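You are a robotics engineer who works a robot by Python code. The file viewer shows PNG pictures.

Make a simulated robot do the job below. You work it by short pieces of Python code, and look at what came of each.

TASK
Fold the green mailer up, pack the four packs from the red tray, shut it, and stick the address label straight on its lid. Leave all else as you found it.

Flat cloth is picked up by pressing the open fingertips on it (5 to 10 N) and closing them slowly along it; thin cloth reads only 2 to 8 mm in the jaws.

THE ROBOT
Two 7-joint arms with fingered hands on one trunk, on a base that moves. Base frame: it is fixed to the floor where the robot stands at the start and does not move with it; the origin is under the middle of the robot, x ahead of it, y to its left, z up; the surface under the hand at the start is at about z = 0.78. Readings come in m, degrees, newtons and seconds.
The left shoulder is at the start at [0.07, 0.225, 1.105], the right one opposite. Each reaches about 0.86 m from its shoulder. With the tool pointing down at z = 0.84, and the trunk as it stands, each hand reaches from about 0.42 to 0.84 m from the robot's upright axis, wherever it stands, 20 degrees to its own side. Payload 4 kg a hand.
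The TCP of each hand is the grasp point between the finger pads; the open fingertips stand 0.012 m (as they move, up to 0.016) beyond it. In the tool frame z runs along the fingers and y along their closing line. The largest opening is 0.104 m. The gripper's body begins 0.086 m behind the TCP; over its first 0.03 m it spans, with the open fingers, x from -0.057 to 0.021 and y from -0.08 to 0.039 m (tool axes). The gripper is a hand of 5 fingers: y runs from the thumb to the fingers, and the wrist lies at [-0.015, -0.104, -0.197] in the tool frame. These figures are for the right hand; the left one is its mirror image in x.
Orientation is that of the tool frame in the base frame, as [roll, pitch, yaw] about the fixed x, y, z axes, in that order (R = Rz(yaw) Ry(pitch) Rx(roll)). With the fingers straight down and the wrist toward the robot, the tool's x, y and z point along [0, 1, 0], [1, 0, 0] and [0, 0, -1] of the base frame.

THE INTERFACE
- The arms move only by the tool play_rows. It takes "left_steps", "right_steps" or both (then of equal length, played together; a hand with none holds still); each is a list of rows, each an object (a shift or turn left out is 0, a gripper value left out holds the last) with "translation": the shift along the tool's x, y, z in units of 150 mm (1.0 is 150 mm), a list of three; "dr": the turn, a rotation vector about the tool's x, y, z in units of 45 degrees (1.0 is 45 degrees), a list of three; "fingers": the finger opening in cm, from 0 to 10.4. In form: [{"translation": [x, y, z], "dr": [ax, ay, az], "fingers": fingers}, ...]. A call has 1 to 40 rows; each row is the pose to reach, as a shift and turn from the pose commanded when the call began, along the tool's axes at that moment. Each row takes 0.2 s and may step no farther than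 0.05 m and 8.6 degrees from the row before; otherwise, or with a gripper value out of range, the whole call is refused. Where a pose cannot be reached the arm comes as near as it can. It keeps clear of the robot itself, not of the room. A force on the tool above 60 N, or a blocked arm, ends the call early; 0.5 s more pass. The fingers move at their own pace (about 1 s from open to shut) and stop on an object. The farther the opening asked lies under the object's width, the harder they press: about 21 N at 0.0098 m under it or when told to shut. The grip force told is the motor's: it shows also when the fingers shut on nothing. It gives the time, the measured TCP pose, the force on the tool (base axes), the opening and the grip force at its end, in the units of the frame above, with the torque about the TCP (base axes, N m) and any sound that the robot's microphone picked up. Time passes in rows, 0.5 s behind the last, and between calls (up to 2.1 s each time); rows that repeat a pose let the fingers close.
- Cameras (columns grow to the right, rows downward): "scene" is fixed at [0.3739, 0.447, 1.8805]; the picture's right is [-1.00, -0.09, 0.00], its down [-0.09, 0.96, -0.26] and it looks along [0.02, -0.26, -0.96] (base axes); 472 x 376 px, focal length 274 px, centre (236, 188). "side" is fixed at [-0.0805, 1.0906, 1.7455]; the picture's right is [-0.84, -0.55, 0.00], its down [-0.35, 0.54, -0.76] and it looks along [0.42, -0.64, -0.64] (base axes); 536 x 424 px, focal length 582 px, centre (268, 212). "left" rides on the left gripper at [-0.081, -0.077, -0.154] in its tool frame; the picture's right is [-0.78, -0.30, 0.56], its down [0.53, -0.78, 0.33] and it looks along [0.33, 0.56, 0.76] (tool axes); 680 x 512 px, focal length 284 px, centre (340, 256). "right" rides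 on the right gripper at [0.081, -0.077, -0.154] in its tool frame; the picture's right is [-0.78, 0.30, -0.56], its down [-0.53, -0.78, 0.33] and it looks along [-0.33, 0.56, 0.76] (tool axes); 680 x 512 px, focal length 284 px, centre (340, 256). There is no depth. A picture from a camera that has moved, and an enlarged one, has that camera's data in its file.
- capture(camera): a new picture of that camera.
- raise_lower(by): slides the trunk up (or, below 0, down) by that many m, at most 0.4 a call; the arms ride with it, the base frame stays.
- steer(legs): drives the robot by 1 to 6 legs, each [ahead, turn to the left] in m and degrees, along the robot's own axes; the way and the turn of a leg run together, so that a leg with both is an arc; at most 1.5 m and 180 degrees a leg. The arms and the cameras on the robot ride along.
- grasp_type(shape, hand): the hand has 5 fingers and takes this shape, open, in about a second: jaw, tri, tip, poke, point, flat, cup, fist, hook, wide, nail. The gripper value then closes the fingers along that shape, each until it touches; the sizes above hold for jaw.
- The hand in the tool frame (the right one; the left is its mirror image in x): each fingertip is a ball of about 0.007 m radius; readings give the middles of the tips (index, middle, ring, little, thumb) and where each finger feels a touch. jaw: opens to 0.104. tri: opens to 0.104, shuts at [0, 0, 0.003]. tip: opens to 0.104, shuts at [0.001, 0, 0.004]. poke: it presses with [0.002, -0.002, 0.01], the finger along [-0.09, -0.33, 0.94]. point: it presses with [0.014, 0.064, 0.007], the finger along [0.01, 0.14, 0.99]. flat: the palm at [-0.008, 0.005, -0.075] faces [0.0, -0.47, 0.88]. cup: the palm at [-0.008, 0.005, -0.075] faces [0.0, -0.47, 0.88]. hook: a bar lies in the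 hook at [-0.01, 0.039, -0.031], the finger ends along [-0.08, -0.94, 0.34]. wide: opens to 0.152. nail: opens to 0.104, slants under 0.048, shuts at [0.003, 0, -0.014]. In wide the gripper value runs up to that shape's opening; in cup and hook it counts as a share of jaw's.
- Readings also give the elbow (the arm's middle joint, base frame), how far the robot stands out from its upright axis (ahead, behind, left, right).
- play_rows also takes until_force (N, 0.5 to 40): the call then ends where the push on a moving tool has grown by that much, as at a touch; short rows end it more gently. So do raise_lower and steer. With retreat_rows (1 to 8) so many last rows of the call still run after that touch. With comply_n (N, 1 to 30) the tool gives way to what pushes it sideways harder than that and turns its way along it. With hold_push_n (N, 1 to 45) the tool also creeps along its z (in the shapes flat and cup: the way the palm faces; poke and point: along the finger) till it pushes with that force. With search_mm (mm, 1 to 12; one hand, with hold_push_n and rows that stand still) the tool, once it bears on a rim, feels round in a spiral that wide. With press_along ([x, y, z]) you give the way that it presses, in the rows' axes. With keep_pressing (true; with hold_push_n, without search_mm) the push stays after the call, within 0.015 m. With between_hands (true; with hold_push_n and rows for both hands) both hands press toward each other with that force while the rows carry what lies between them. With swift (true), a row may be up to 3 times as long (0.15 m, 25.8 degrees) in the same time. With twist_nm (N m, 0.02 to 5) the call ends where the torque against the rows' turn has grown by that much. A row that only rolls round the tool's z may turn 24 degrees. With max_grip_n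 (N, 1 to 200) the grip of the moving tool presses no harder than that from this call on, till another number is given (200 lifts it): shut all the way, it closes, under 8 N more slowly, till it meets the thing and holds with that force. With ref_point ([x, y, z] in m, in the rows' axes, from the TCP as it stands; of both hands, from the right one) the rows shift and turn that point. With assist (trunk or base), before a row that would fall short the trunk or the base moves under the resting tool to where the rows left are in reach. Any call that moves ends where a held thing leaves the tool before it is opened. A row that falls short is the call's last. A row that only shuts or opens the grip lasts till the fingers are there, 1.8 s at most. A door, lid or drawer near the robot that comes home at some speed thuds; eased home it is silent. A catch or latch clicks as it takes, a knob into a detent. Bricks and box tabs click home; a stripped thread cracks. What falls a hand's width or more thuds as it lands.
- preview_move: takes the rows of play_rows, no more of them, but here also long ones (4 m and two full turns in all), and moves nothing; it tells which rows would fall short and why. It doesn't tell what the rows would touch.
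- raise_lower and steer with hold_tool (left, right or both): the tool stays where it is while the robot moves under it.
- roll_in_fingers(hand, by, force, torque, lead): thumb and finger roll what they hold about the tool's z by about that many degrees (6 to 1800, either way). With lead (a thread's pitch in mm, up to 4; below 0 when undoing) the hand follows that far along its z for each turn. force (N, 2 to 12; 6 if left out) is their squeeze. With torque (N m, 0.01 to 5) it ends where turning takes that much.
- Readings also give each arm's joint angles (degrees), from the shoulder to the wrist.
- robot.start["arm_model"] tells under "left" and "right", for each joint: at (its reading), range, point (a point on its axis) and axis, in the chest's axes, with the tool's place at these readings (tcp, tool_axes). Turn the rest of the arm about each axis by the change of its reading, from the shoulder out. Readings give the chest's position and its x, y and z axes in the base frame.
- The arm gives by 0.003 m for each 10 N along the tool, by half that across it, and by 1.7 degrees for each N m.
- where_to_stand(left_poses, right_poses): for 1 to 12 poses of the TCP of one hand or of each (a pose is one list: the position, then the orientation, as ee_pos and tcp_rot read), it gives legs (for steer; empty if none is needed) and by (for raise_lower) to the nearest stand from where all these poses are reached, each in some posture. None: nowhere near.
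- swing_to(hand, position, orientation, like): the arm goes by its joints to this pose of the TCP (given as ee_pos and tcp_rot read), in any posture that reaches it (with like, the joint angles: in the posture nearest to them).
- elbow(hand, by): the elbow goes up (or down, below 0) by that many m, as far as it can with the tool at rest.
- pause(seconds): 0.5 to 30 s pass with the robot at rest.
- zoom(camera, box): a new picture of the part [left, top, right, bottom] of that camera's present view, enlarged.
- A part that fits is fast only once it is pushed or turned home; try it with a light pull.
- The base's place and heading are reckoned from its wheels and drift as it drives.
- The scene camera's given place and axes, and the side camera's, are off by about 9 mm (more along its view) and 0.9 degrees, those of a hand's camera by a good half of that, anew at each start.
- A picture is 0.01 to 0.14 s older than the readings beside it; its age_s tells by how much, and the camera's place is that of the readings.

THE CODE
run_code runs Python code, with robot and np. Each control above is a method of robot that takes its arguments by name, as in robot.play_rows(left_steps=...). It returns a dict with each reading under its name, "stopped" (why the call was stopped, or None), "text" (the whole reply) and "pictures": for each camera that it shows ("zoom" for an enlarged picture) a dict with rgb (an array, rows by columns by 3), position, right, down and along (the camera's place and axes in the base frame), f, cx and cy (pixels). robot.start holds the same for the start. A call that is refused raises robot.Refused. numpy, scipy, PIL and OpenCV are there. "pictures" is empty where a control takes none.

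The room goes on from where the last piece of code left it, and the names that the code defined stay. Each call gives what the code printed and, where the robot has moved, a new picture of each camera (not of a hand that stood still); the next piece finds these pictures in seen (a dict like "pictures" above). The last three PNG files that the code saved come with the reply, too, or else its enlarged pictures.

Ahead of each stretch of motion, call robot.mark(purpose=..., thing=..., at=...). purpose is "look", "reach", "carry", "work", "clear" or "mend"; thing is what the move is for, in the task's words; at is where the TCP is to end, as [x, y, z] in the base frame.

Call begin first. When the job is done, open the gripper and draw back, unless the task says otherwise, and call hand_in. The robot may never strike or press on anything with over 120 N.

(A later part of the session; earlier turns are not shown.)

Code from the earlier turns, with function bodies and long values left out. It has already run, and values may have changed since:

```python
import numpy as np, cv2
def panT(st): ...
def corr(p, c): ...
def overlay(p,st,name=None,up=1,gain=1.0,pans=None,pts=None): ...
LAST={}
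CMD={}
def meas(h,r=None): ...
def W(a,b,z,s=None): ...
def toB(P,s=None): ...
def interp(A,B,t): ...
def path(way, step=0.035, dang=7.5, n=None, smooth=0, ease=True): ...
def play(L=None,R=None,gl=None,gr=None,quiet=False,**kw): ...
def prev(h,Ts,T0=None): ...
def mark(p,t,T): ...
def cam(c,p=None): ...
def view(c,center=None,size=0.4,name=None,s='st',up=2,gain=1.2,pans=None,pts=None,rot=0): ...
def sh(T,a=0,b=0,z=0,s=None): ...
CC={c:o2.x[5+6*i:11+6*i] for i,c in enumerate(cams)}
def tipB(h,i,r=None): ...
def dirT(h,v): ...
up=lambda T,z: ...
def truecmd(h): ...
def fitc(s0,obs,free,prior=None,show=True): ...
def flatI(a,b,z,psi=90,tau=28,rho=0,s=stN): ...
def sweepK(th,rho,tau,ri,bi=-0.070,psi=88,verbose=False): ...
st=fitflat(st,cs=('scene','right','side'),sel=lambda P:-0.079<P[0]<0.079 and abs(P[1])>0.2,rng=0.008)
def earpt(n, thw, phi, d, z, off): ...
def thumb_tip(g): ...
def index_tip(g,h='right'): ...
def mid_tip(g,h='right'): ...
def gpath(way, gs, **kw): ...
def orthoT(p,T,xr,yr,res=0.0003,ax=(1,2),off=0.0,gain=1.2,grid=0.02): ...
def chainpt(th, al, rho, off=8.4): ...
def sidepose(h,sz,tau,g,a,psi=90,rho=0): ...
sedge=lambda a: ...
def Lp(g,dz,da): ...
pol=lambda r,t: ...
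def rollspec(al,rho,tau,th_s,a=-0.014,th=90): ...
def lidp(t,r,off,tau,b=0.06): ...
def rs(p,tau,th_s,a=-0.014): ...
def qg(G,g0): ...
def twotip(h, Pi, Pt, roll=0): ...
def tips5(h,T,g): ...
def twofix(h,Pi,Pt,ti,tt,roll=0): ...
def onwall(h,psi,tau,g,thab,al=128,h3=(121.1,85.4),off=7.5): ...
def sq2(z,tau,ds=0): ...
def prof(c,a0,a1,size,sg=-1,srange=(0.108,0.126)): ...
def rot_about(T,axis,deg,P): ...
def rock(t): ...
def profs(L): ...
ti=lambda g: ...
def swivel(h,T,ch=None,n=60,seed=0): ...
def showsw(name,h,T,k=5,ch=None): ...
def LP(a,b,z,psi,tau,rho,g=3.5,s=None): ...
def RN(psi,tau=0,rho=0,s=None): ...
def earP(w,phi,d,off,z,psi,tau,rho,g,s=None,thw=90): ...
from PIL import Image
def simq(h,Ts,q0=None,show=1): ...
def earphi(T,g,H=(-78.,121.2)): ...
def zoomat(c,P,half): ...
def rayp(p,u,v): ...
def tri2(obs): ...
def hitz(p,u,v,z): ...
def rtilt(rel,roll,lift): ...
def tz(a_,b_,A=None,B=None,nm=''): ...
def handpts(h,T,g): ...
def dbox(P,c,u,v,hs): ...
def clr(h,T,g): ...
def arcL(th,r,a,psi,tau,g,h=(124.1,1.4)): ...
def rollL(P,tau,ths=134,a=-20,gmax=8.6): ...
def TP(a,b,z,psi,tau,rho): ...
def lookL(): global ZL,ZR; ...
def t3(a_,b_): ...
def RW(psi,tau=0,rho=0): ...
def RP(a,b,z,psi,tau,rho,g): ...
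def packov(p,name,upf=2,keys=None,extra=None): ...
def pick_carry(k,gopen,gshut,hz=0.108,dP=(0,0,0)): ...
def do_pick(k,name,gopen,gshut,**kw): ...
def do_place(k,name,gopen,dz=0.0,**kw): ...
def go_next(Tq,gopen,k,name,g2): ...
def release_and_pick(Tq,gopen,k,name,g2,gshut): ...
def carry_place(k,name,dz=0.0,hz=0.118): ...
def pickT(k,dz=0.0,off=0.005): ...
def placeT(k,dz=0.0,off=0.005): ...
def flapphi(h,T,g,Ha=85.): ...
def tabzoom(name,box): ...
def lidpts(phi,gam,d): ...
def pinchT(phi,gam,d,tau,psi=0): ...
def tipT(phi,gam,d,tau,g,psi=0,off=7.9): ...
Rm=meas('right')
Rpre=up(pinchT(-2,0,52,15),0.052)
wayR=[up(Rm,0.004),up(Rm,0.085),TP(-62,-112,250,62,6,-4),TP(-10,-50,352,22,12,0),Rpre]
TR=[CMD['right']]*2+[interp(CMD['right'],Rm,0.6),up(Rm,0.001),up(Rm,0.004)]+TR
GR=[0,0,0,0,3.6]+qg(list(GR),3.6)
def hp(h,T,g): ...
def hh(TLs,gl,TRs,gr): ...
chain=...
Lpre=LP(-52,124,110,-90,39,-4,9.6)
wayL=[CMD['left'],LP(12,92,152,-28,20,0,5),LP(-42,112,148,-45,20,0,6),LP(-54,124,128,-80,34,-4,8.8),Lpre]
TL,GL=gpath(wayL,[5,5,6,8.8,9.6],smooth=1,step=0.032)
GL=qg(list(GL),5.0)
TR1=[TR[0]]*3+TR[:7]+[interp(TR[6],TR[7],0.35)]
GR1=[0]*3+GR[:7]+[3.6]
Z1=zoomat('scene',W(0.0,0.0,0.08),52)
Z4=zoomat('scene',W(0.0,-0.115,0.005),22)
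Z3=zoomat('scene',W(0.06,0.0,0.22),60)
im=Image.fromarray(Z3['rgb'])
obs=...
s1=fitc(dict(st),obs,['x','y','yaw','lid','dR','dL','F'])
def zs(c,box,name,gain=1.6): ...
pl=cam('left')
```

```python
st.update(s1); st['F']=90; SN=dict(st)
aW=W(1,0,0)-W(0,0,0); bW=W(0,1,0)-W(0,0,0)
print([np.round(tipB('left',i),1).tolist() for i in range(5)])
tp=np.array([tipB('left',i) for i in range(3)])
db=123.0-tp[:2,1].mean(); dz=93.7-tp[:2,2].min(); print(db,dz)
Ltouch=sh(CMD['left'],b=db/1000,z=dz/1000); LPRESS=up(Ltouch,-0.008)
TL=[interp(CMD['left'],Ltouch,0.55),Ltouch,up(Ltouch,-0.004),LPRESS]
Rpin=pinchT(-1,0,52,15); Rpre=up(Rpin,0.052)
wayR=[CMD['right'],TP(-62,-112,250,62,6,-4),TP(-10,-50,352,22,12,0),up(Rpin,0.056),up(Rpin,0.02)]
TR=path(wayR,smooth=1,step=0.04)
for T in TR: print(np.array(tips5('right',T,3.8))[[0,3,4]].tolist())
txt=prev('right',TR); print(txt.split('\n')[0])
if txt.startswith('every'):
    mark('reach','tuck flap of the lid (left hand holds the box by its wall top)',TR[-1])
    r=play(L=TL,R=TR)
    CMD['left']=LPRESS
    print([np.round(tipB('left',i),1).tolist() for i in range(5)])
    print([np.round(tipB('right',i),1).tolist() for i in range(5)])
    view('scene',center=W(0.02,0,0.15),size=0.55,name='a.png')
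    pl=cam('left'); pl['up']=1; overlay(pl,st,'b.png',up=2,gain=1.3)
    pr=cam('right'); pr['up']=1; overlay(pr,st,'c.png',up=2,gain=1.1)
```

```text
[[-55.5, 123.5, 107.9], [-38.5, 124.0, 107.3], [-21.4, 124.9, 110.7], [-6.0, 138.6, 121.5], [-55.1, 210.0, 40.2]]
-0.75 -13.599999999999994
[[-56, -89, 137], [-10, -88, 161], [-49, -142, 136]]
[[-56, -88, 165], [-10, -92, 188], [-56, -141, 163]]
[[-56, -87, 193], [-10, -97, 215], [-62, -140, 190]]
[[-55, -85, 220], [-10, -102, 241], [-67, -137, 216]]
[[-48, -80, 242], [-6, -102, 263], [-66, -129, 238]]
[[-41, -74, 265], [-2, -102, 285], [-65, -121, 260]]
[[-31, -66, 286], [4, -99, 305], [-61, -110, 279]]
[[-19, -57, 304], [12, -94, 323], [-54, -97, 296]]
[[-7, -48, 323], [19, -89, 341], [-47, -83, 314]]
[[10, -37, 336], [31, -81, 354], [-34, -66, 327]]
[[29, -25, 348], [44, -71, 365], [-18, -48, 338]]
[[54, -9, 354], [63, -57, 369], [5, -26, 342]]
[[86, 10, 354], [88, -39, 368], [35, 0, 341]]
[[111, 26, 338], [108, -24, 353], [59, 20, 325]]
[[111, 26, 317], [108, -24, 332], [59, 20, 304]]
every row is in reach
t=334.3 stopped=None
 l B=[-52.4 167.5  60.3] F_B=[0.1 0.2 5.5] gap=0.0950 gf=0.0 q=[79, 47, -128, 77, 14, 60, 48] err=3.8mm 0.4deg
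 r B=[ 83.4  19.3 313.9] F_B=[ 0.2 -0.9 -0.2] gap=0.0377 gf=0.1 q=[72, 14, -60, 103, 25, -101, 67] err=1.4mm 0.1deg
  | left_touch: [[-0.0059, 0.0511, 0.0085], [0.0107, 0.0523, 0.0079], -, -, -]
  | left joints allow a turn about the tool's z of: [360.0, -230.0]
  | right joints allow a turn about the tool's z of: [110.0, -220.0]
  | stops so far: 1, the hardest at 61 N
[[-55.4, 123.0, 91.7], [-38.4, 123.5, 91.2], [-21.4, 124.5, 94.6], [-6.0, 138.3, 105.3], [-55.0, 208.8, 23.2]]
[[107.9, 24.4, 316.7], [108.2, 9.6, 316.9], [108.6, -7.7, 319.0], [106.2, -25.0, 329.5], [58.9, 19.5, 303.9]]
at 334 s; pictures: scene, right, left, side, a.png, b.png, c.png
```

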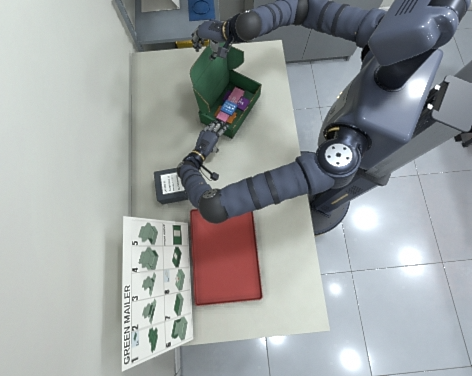

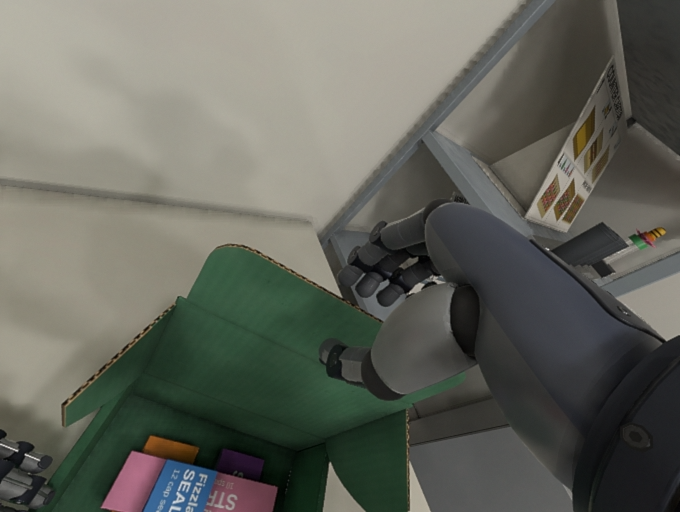

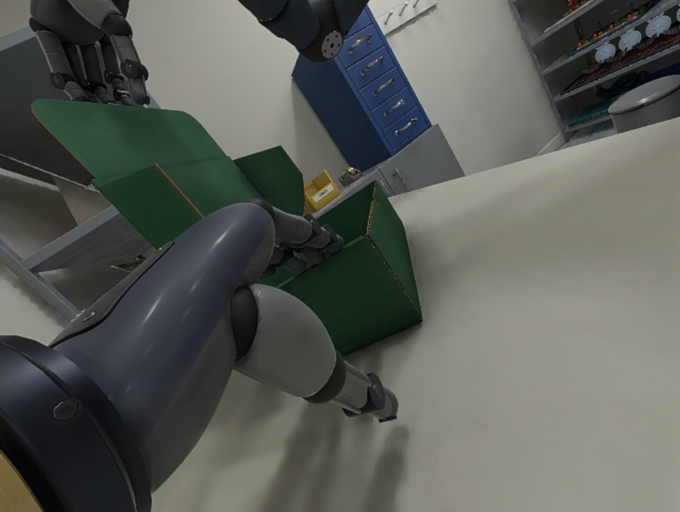

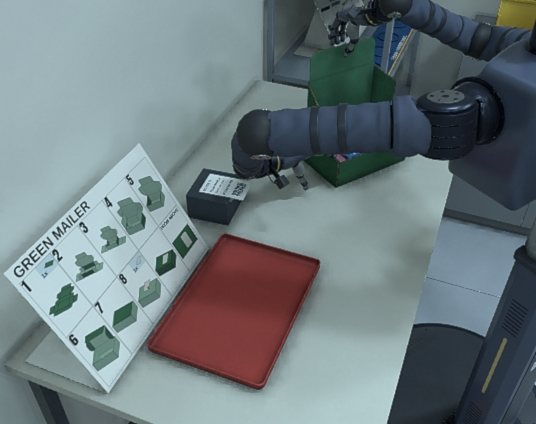

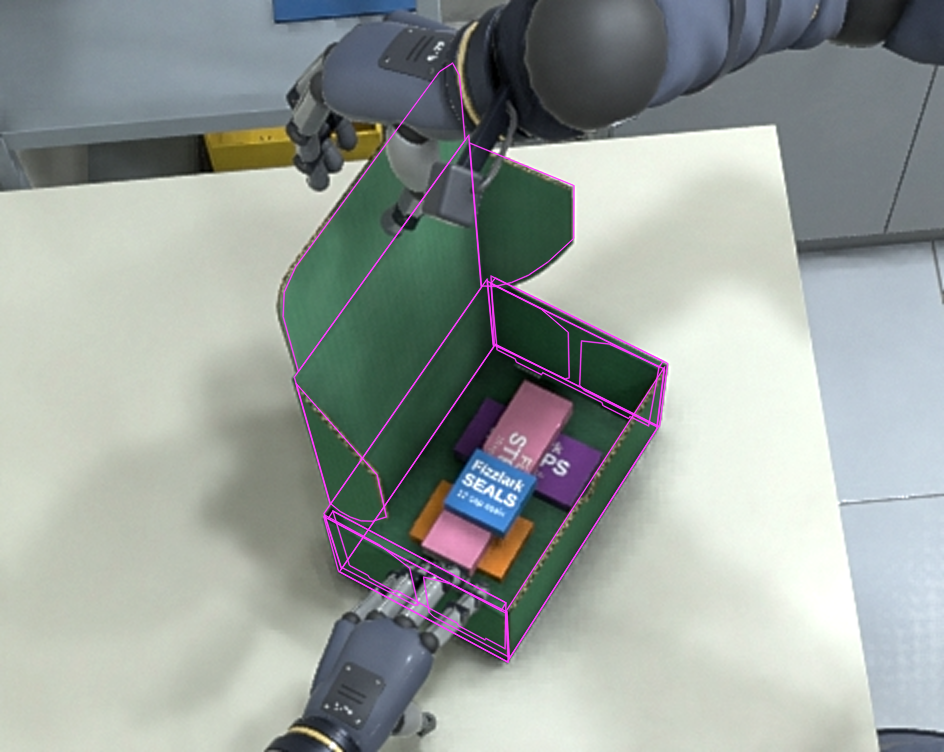

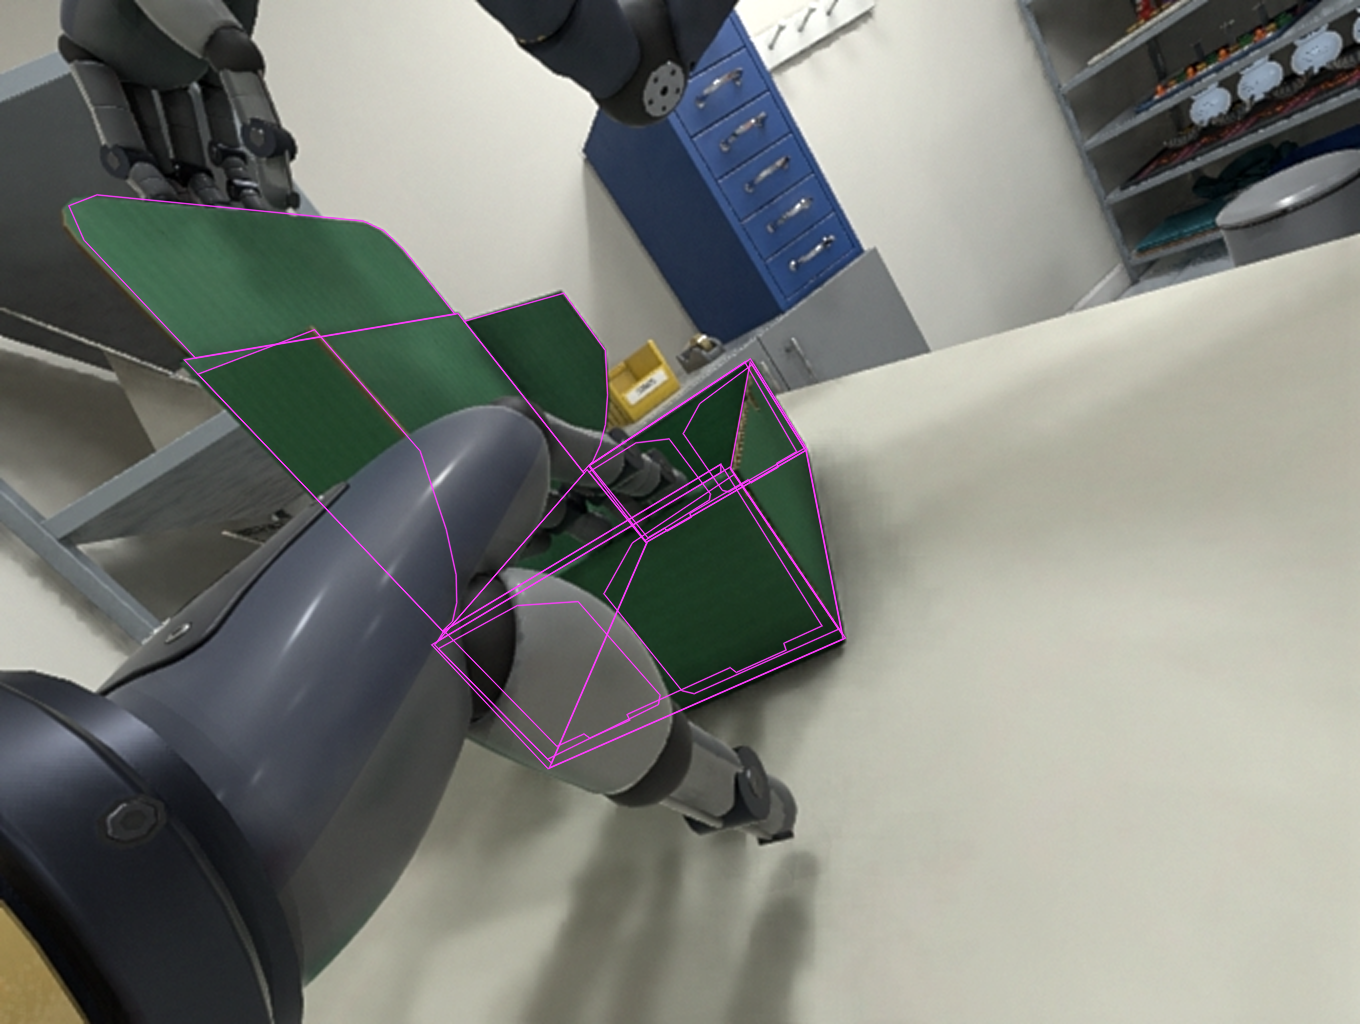

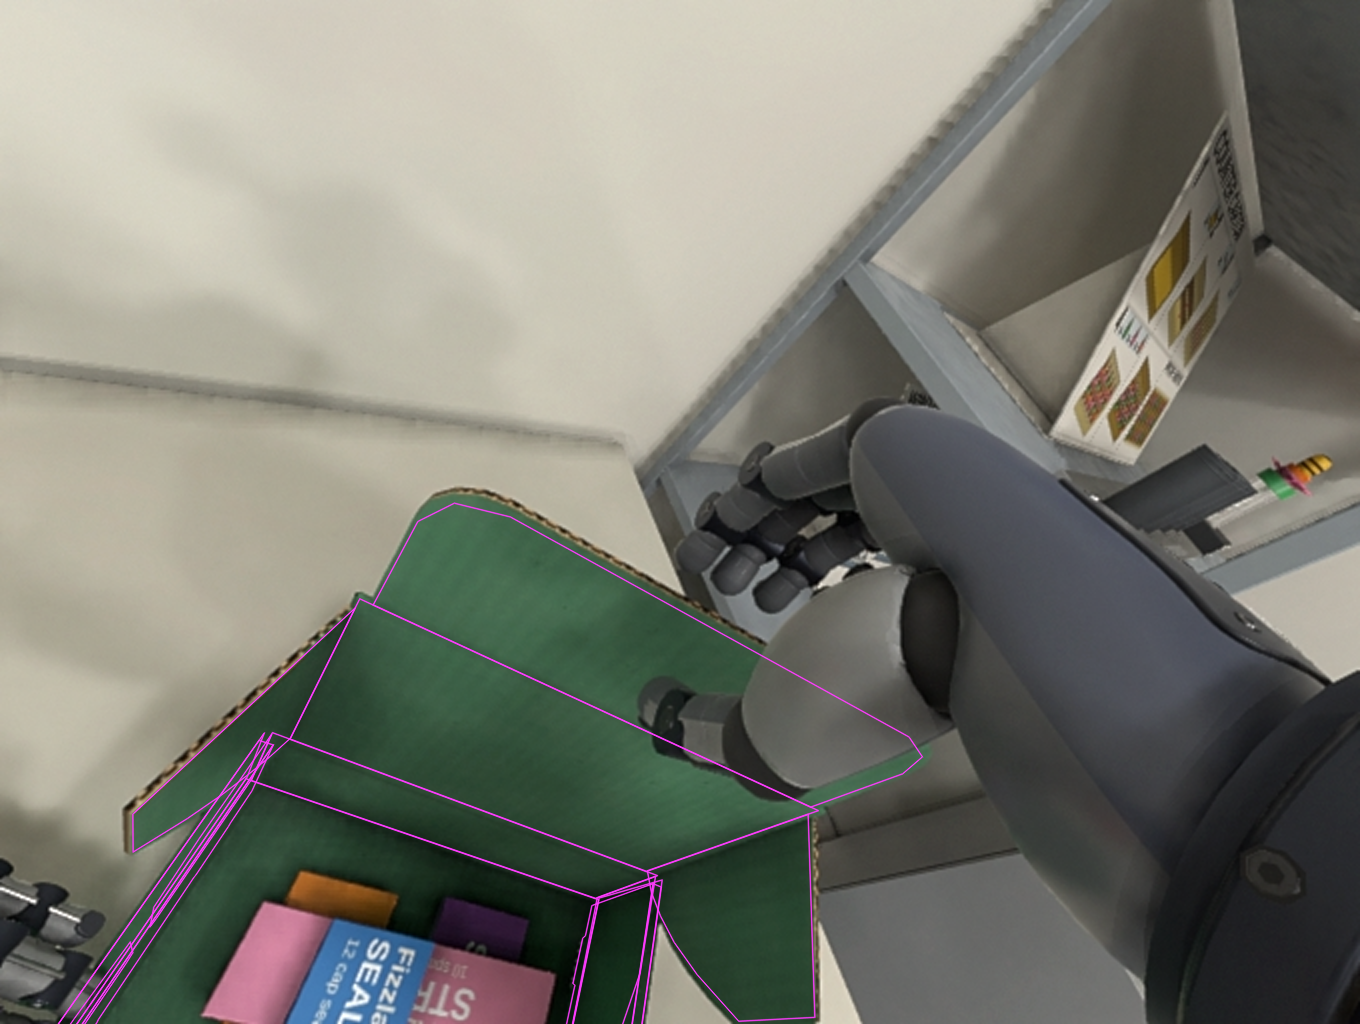

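```python
mark('work','hold the mailer down by its left wall',CMD['left'])
r=play(L=[CMD['left']]*3,hold_push_n=18,keep_pressing=True,press_along=dirT('left',np.array([0,0,-1.])))
print([np.round(tipB('left',i),1).tolist() for i in range(5)])
A=[(1,7,19,-1.0),(2,15,24,-2.5),(3,23,29,-3),(4,31,34,-2.5),(6,39,38,-1.5),(9,48,42,-0.5),(12,58,45,0)]
TR=[up(Rpin,0.008),Rpin,Rpin]+[up(pinchT(f,g,52,t),dz/1000) for f,g,t,dz in A]
mark('work','fold the tuck flap of the lid',TR[-1])
r=play(R=TR,gr=[3.4,2.2,0]+[0]*len(A),max_grip_n=200)
st.update(lid=14,T=58,dL=84,dR=84)
view('scene',center=W(0.0,0,0.14),size=0.5,name='a.png')
pl=cam('left'); pl['up']=1; overlay(pl,st,'b.png',up=2,gain=1.3)
pr=cam('right'); pr['up']=1; overlay(pr,st,'c.png',up=2,gain=1.1)
```

```text
t=335.4 stopped=None
 l B=[-52.6 167.1  56.2] F_B=[-0.6  0.2 12.3] gap=0.0950 gf=0.0 q=[78, 46, -127, 76, 15, 62, 48] err=0.0mm 0.0deg
 r B=[ 82.4  18.6 314.6] F_B=[-0.5 -1.   0. ] gap=0.0377 gf=0.1 q=[72, 14, -60, 103, 25, -101, 67] err=2.7mm 0.3deg
  | left_mean force: [-0.56, 0.84, 10.92]
  | left_still pressing with: 18
  | left_touch: [[-0.0065, 0.0536, 0.007], [0.01, 0.0547, 0.0067], [0.0277, 0.0539, 0.0042], -, -]
  | right_mean force: [-0.12, 0.19, 0.13]
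  | left joints allow a turn about the tool's z of: [360.0, -230.0]
  | stops so far: 1, the hardest at 61 N
[[-56.0, 121.0, 91.4], [-39.4, 121.8, 89.6], [-21.9, 124.0, 90.6], [-6.5, 138.6, 101.9], [-55.0, 207.7, 18.4]]
t=339.1 stopped=None
 l B=[-52.4 165.1  58.5] F_B=[-0.8 -0.7 18.6] gap=0.0950 gf=0.0 q=[77, 46, -126, 75, 15, 62, 47] err=3.0mm 0.8deg
 r B=[ -3.7  21.  263.5] F_B=[-0.3  3.6  8.9] gap=0.0005 gf=20.8 q=[62, 17, -87, 125, -21, -108, 85] err=8.3mm 1.0deg
  | left_still pressing with: 18
  | left_touch: [[-0.0065, 0.0511, 0.0071], [0.0113, 0.0521, 0.0072], [0.0286, 0.0515, 0.0048], -, -]
  | right_touch: [[0.0025, 0.0004, 0.0045], [-0.0108, 0.0001, 0.004], [-0.0293, -0.0004, 0.0022], -, [-0.0001, -0.0042, 0.0013]]
  | right joints allow a turn about the tool's z of: [50.0, -120.0]
  | stops so far: 1, the hardest at 61 N
at 339 s; pictures: scene, right, side, a.png, b.png, c.png
```

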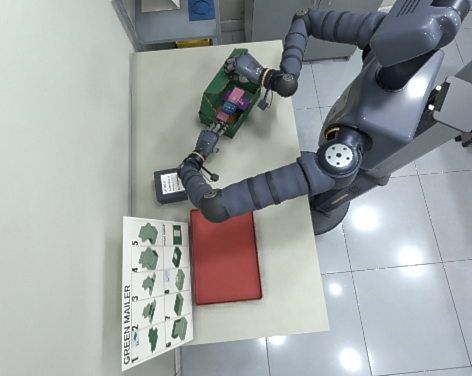

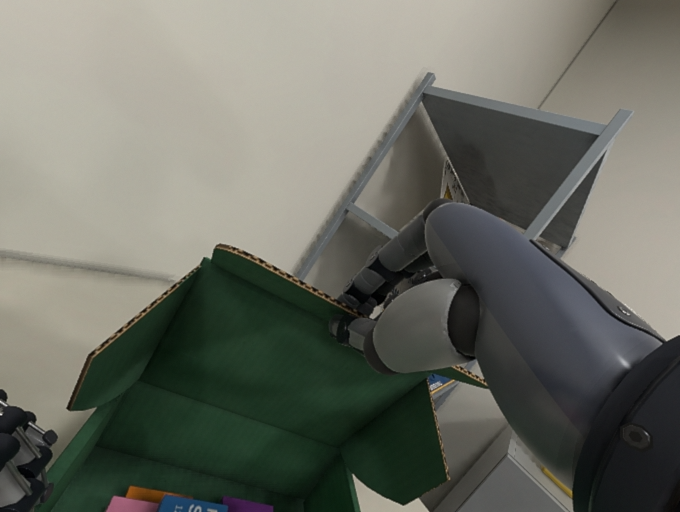

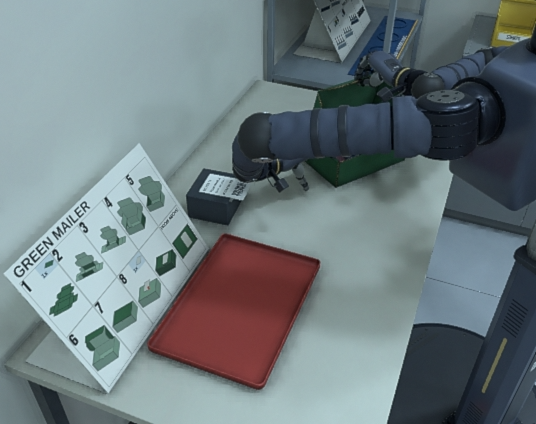

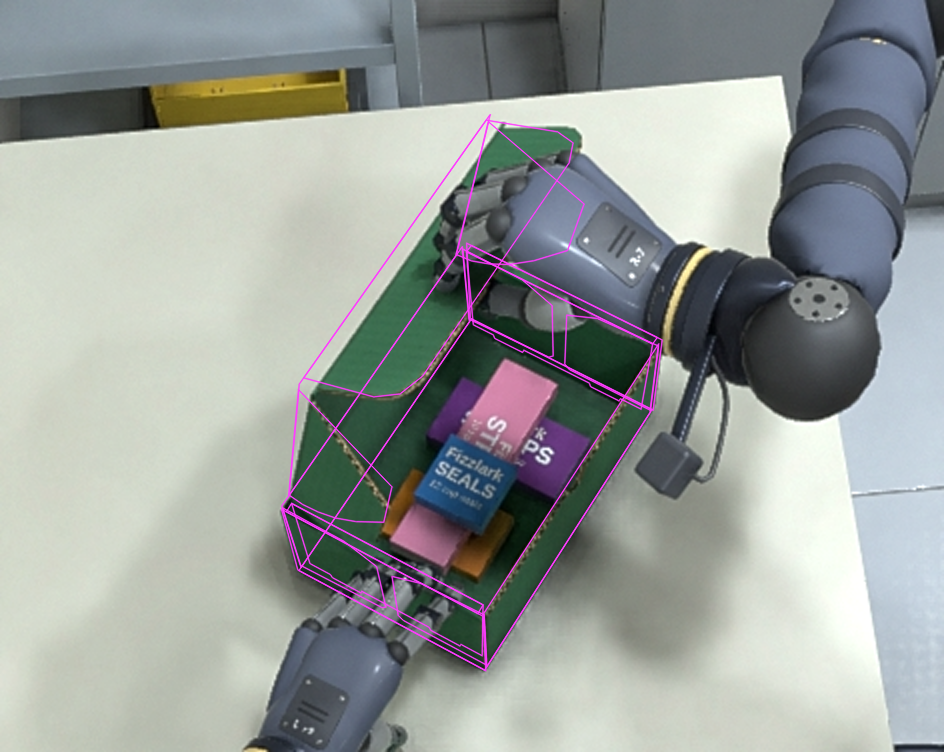

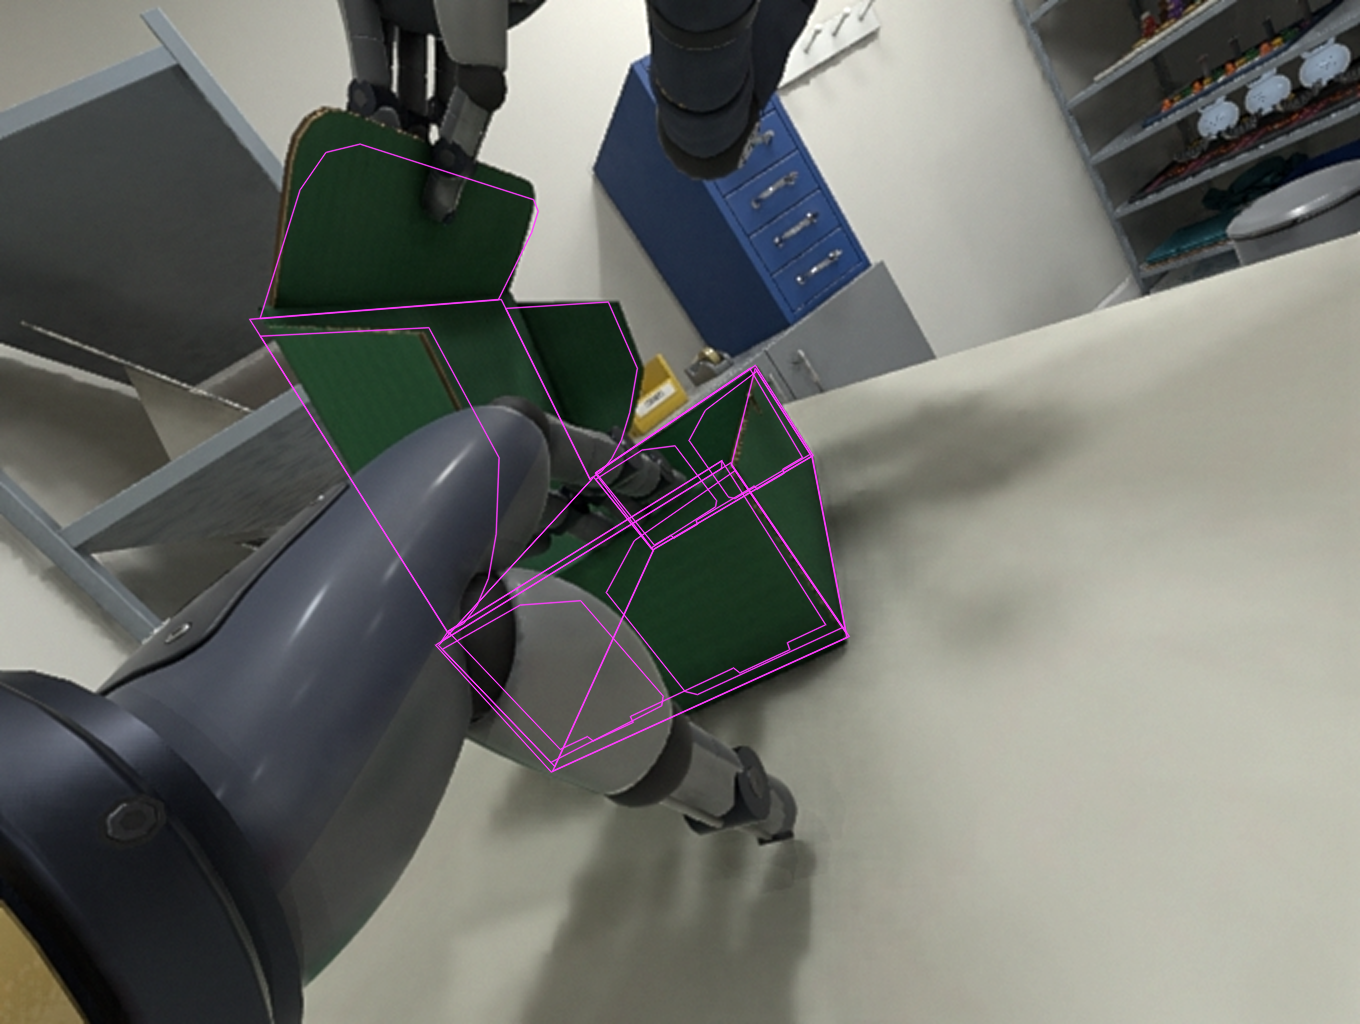

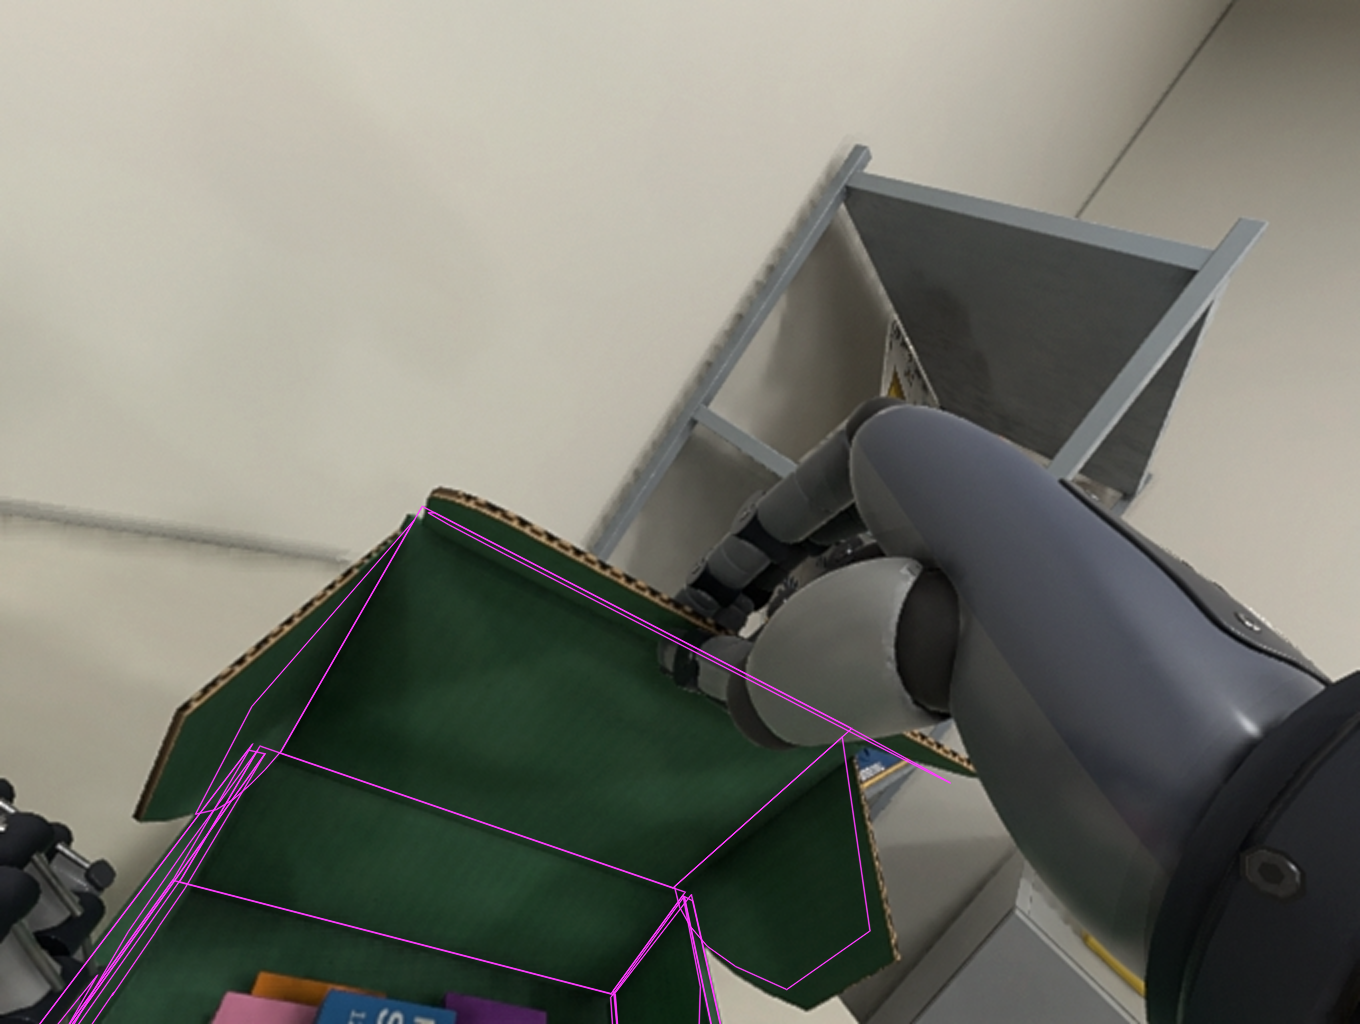

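```python
ZR=zs('right',[310,415,440,512],'a.png',2.0); ZR2=zs('right',[50,350,180,448],'b.png',2.0)
ZL=zs('left',[270,195,383,280],'c.png',2.2)
print(LAST['r']['right_ft_torque'],LAST['r']['right_contact_force'],[np.round(tipB('right',i),1).tolist() for i in range(5)])
print(np.round(toB(CMD['right'][:3,3])*1000,1))
```

```text
[-0.29, -0.07, 0.1] [1.2, 3.4, 8.9] [[1.0, 22.8, 263.2], [2.1, 9.6, 264.7], [0.0, -7.6, 264.1], [-9.9, -22.2, 273.1], [-7.9, 19.6, 255.4]]
[ -1.4  19.9 255.6]
at 339 s; pictures: a.png, b.png, c.png
```

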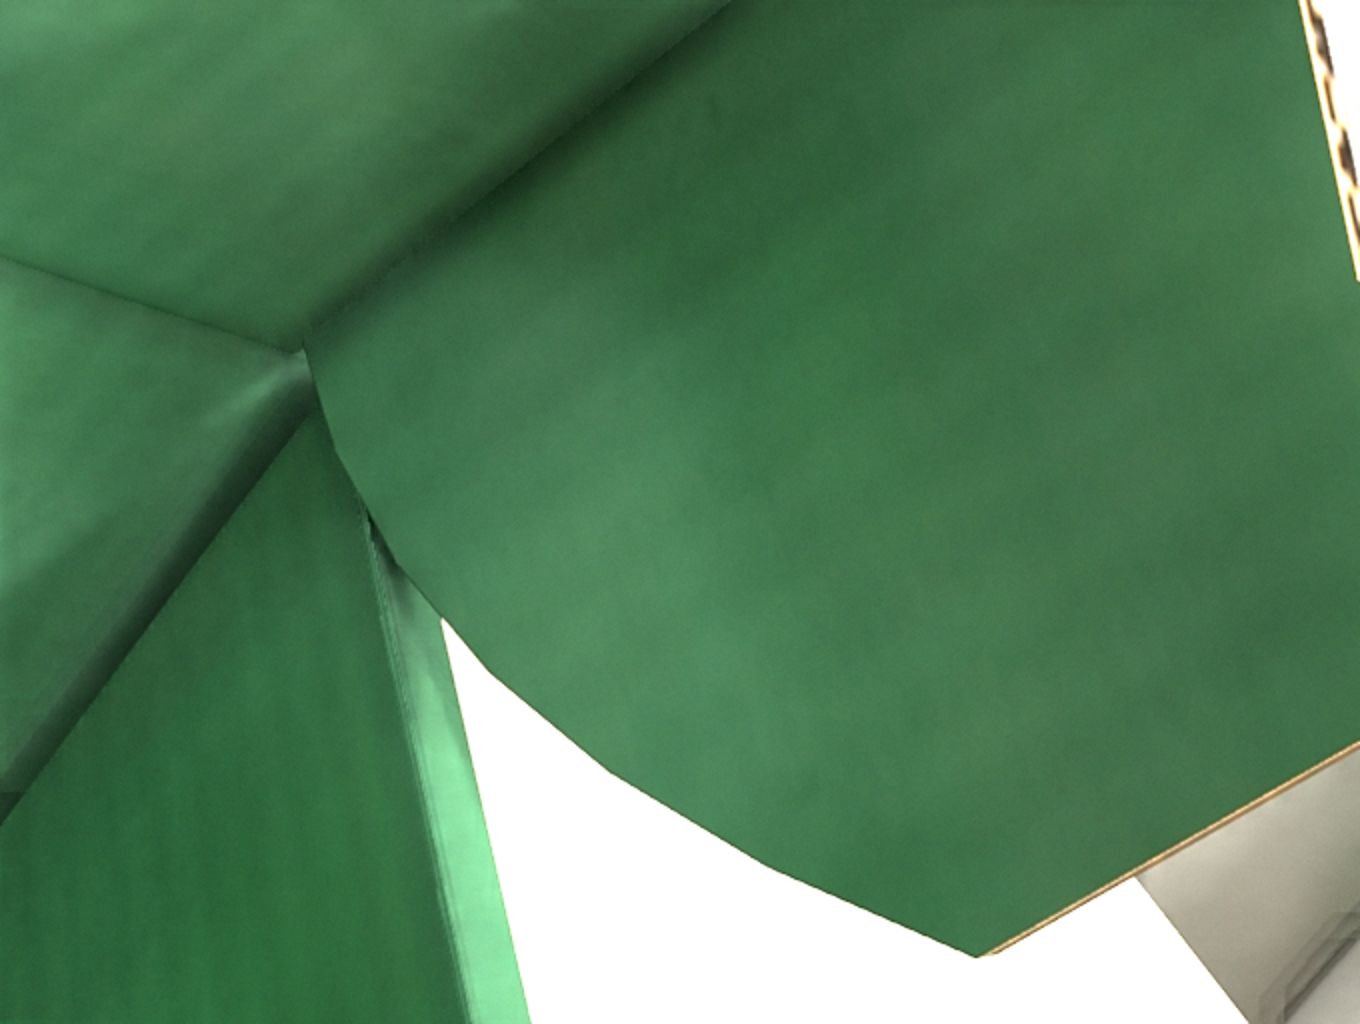

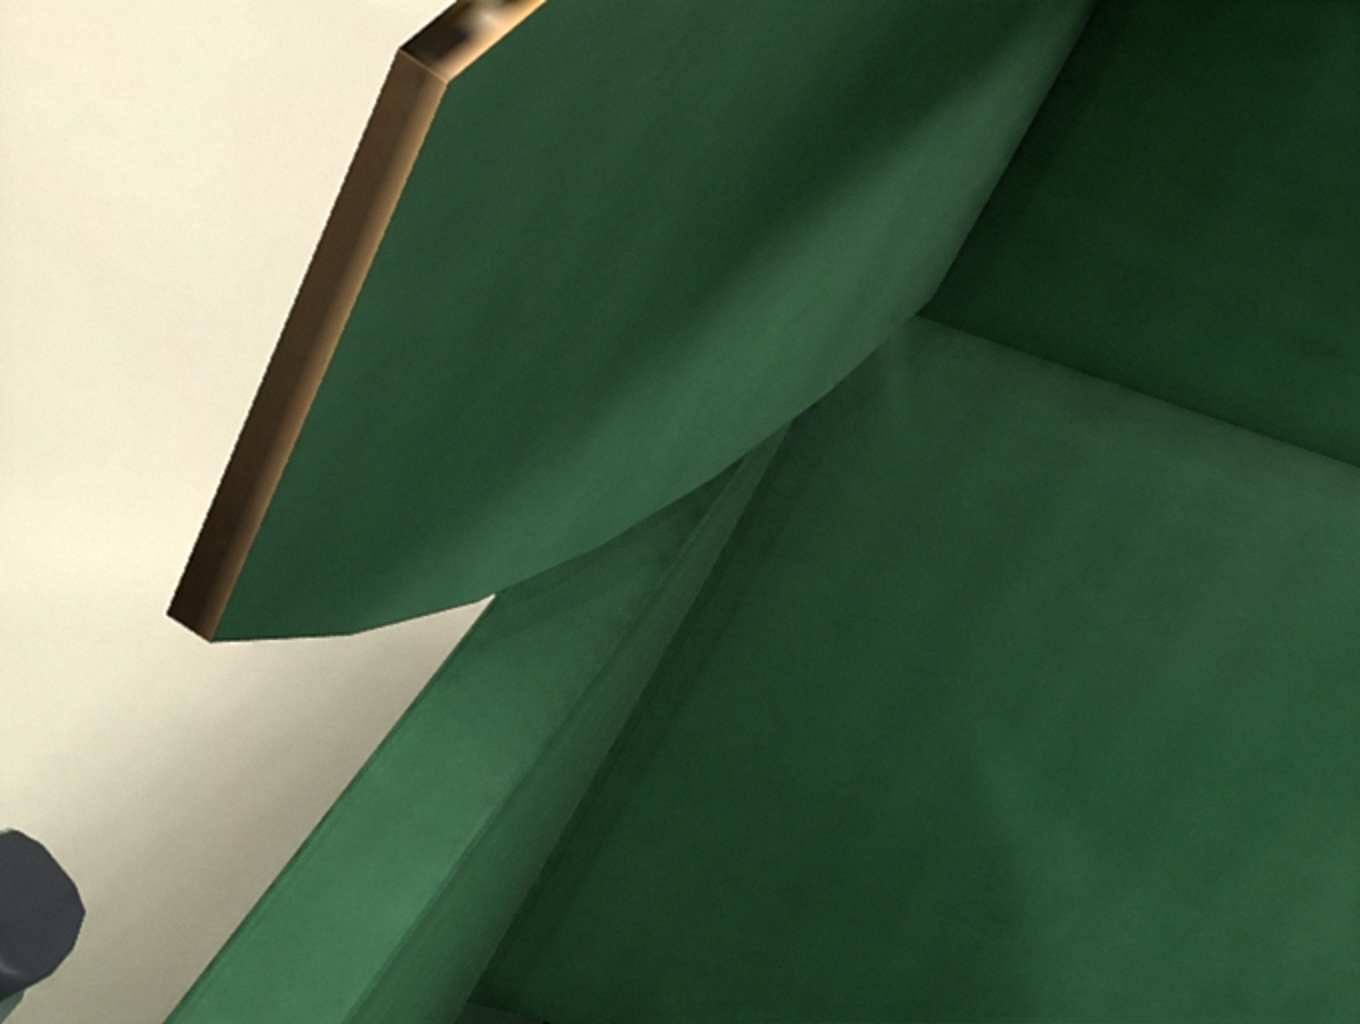

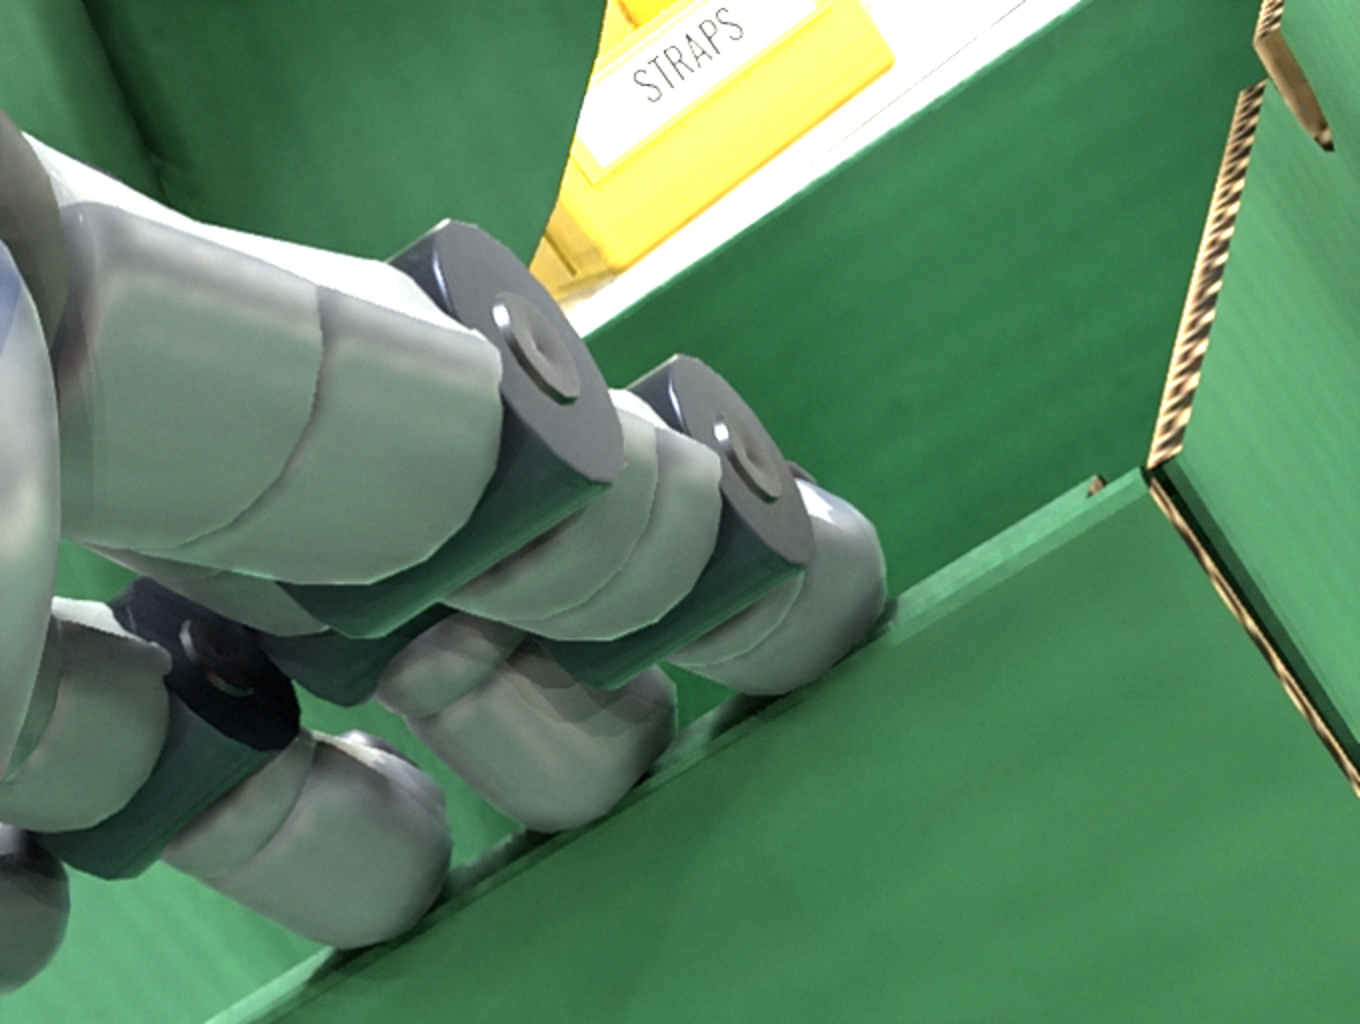

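```python
pr=cam('right'); pr['up']=2; pl=cam('left'); pl['up']=2
obs=[(ZR,977,957,'dR',(230.4,-186.7)),(ZR,305,345,'dR',(163.9,-112.2)),(ZR2,190,627,'dL',(230.4,186.7)),(ZR2,422,65,'dL',(283,186.7)),(ZR2,925,310,'dL',(163.9,112.2)),
(pr,412,516,'lid',(316.8,112.2)),(pr,897,958,'dR',(283,-186.7)),(pl,428,336,'dL',(283,186.7)),(pl,620,303,'dR',(283,-186.7)),(pl,272,308,'lid',(316.8,112.2)),(pl,512,292,'lid',(316.8,-112.2)),(pl,335,109,'T',(393.3,85.4))]
s1=fitc(dict(st),obs,['K','lid','dR','dL','T'])
s2=fitc(dict(st),obs,['K','lid','dR','dL','T','x','y','z'])
edge=np.array([(163.9,112.2),(165.85,124.1),(172.8,137.05),(183.7,150.95),(201.6,166.8),(230.4,186.7)])
def edgeprof(s,side):
    PT=panT(s); sg=1 if side=='L' else -1; o=[]
    for e in edge:
        P=PT['d'+side]@np.array([e[0]/1000,sg*e[1]/1000,0,1]); o.append(np.round(toB(P[:3],s)*1000,1).tolist())
    return o
print(edgeprof(s1,'R'));print(edgeprof(s1,'L'))
overlay(ZR,s1,'a.png',up=2,gain=1.8); overlay(ZR2,s1,'b.png',up=2,gain=1.8)
```

```text
{'K': (91.9, 0.6), 'lid': (12.2, 1.0), 'dR': (72.4, 1.9), 'dL': (73.7, 0.7), 'T': (41.5, 1.4)} res mm [1.2 2.1 0.4 0.5 0.4 2.7 1.4 1.  1.1 1.  2.4 0.1]
{'K': (89.5, 26.2), 'lid': (14.7, 26.2), 'dR': (72.7, 2.0), 'dL': (73.9, 1.0), 'T': (41.9, 1.5), 'x': (0.4669, 0.0345), 'y': (-0.2011, 0.0158), 'z': (0.7807, 0.0008)} res mm [1.3 1.8 0.6 0.5 0.4 2.3 1.2 1.6 1.3 0.3 1.6 0.7]
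[[76.8, -113.6, 86.0], [65.3, -117.3, 85.1], [51.7, -121.2, 88.9], [36.2, -125.4, 96.2], [17.2, -130.2, 109.9], [-8.2, -136.2, 133.2]]
[[76.8, 113.7, 86.0], [65.2, 117.0, 85.1], [51.5, 120.6, 88.8], [35.9, 124.5, 96.1], [16.8, 129.0, 109.8], [-8.8, 134.5, 133.1]]
at 339 s; pictures: a.png, b.png
```

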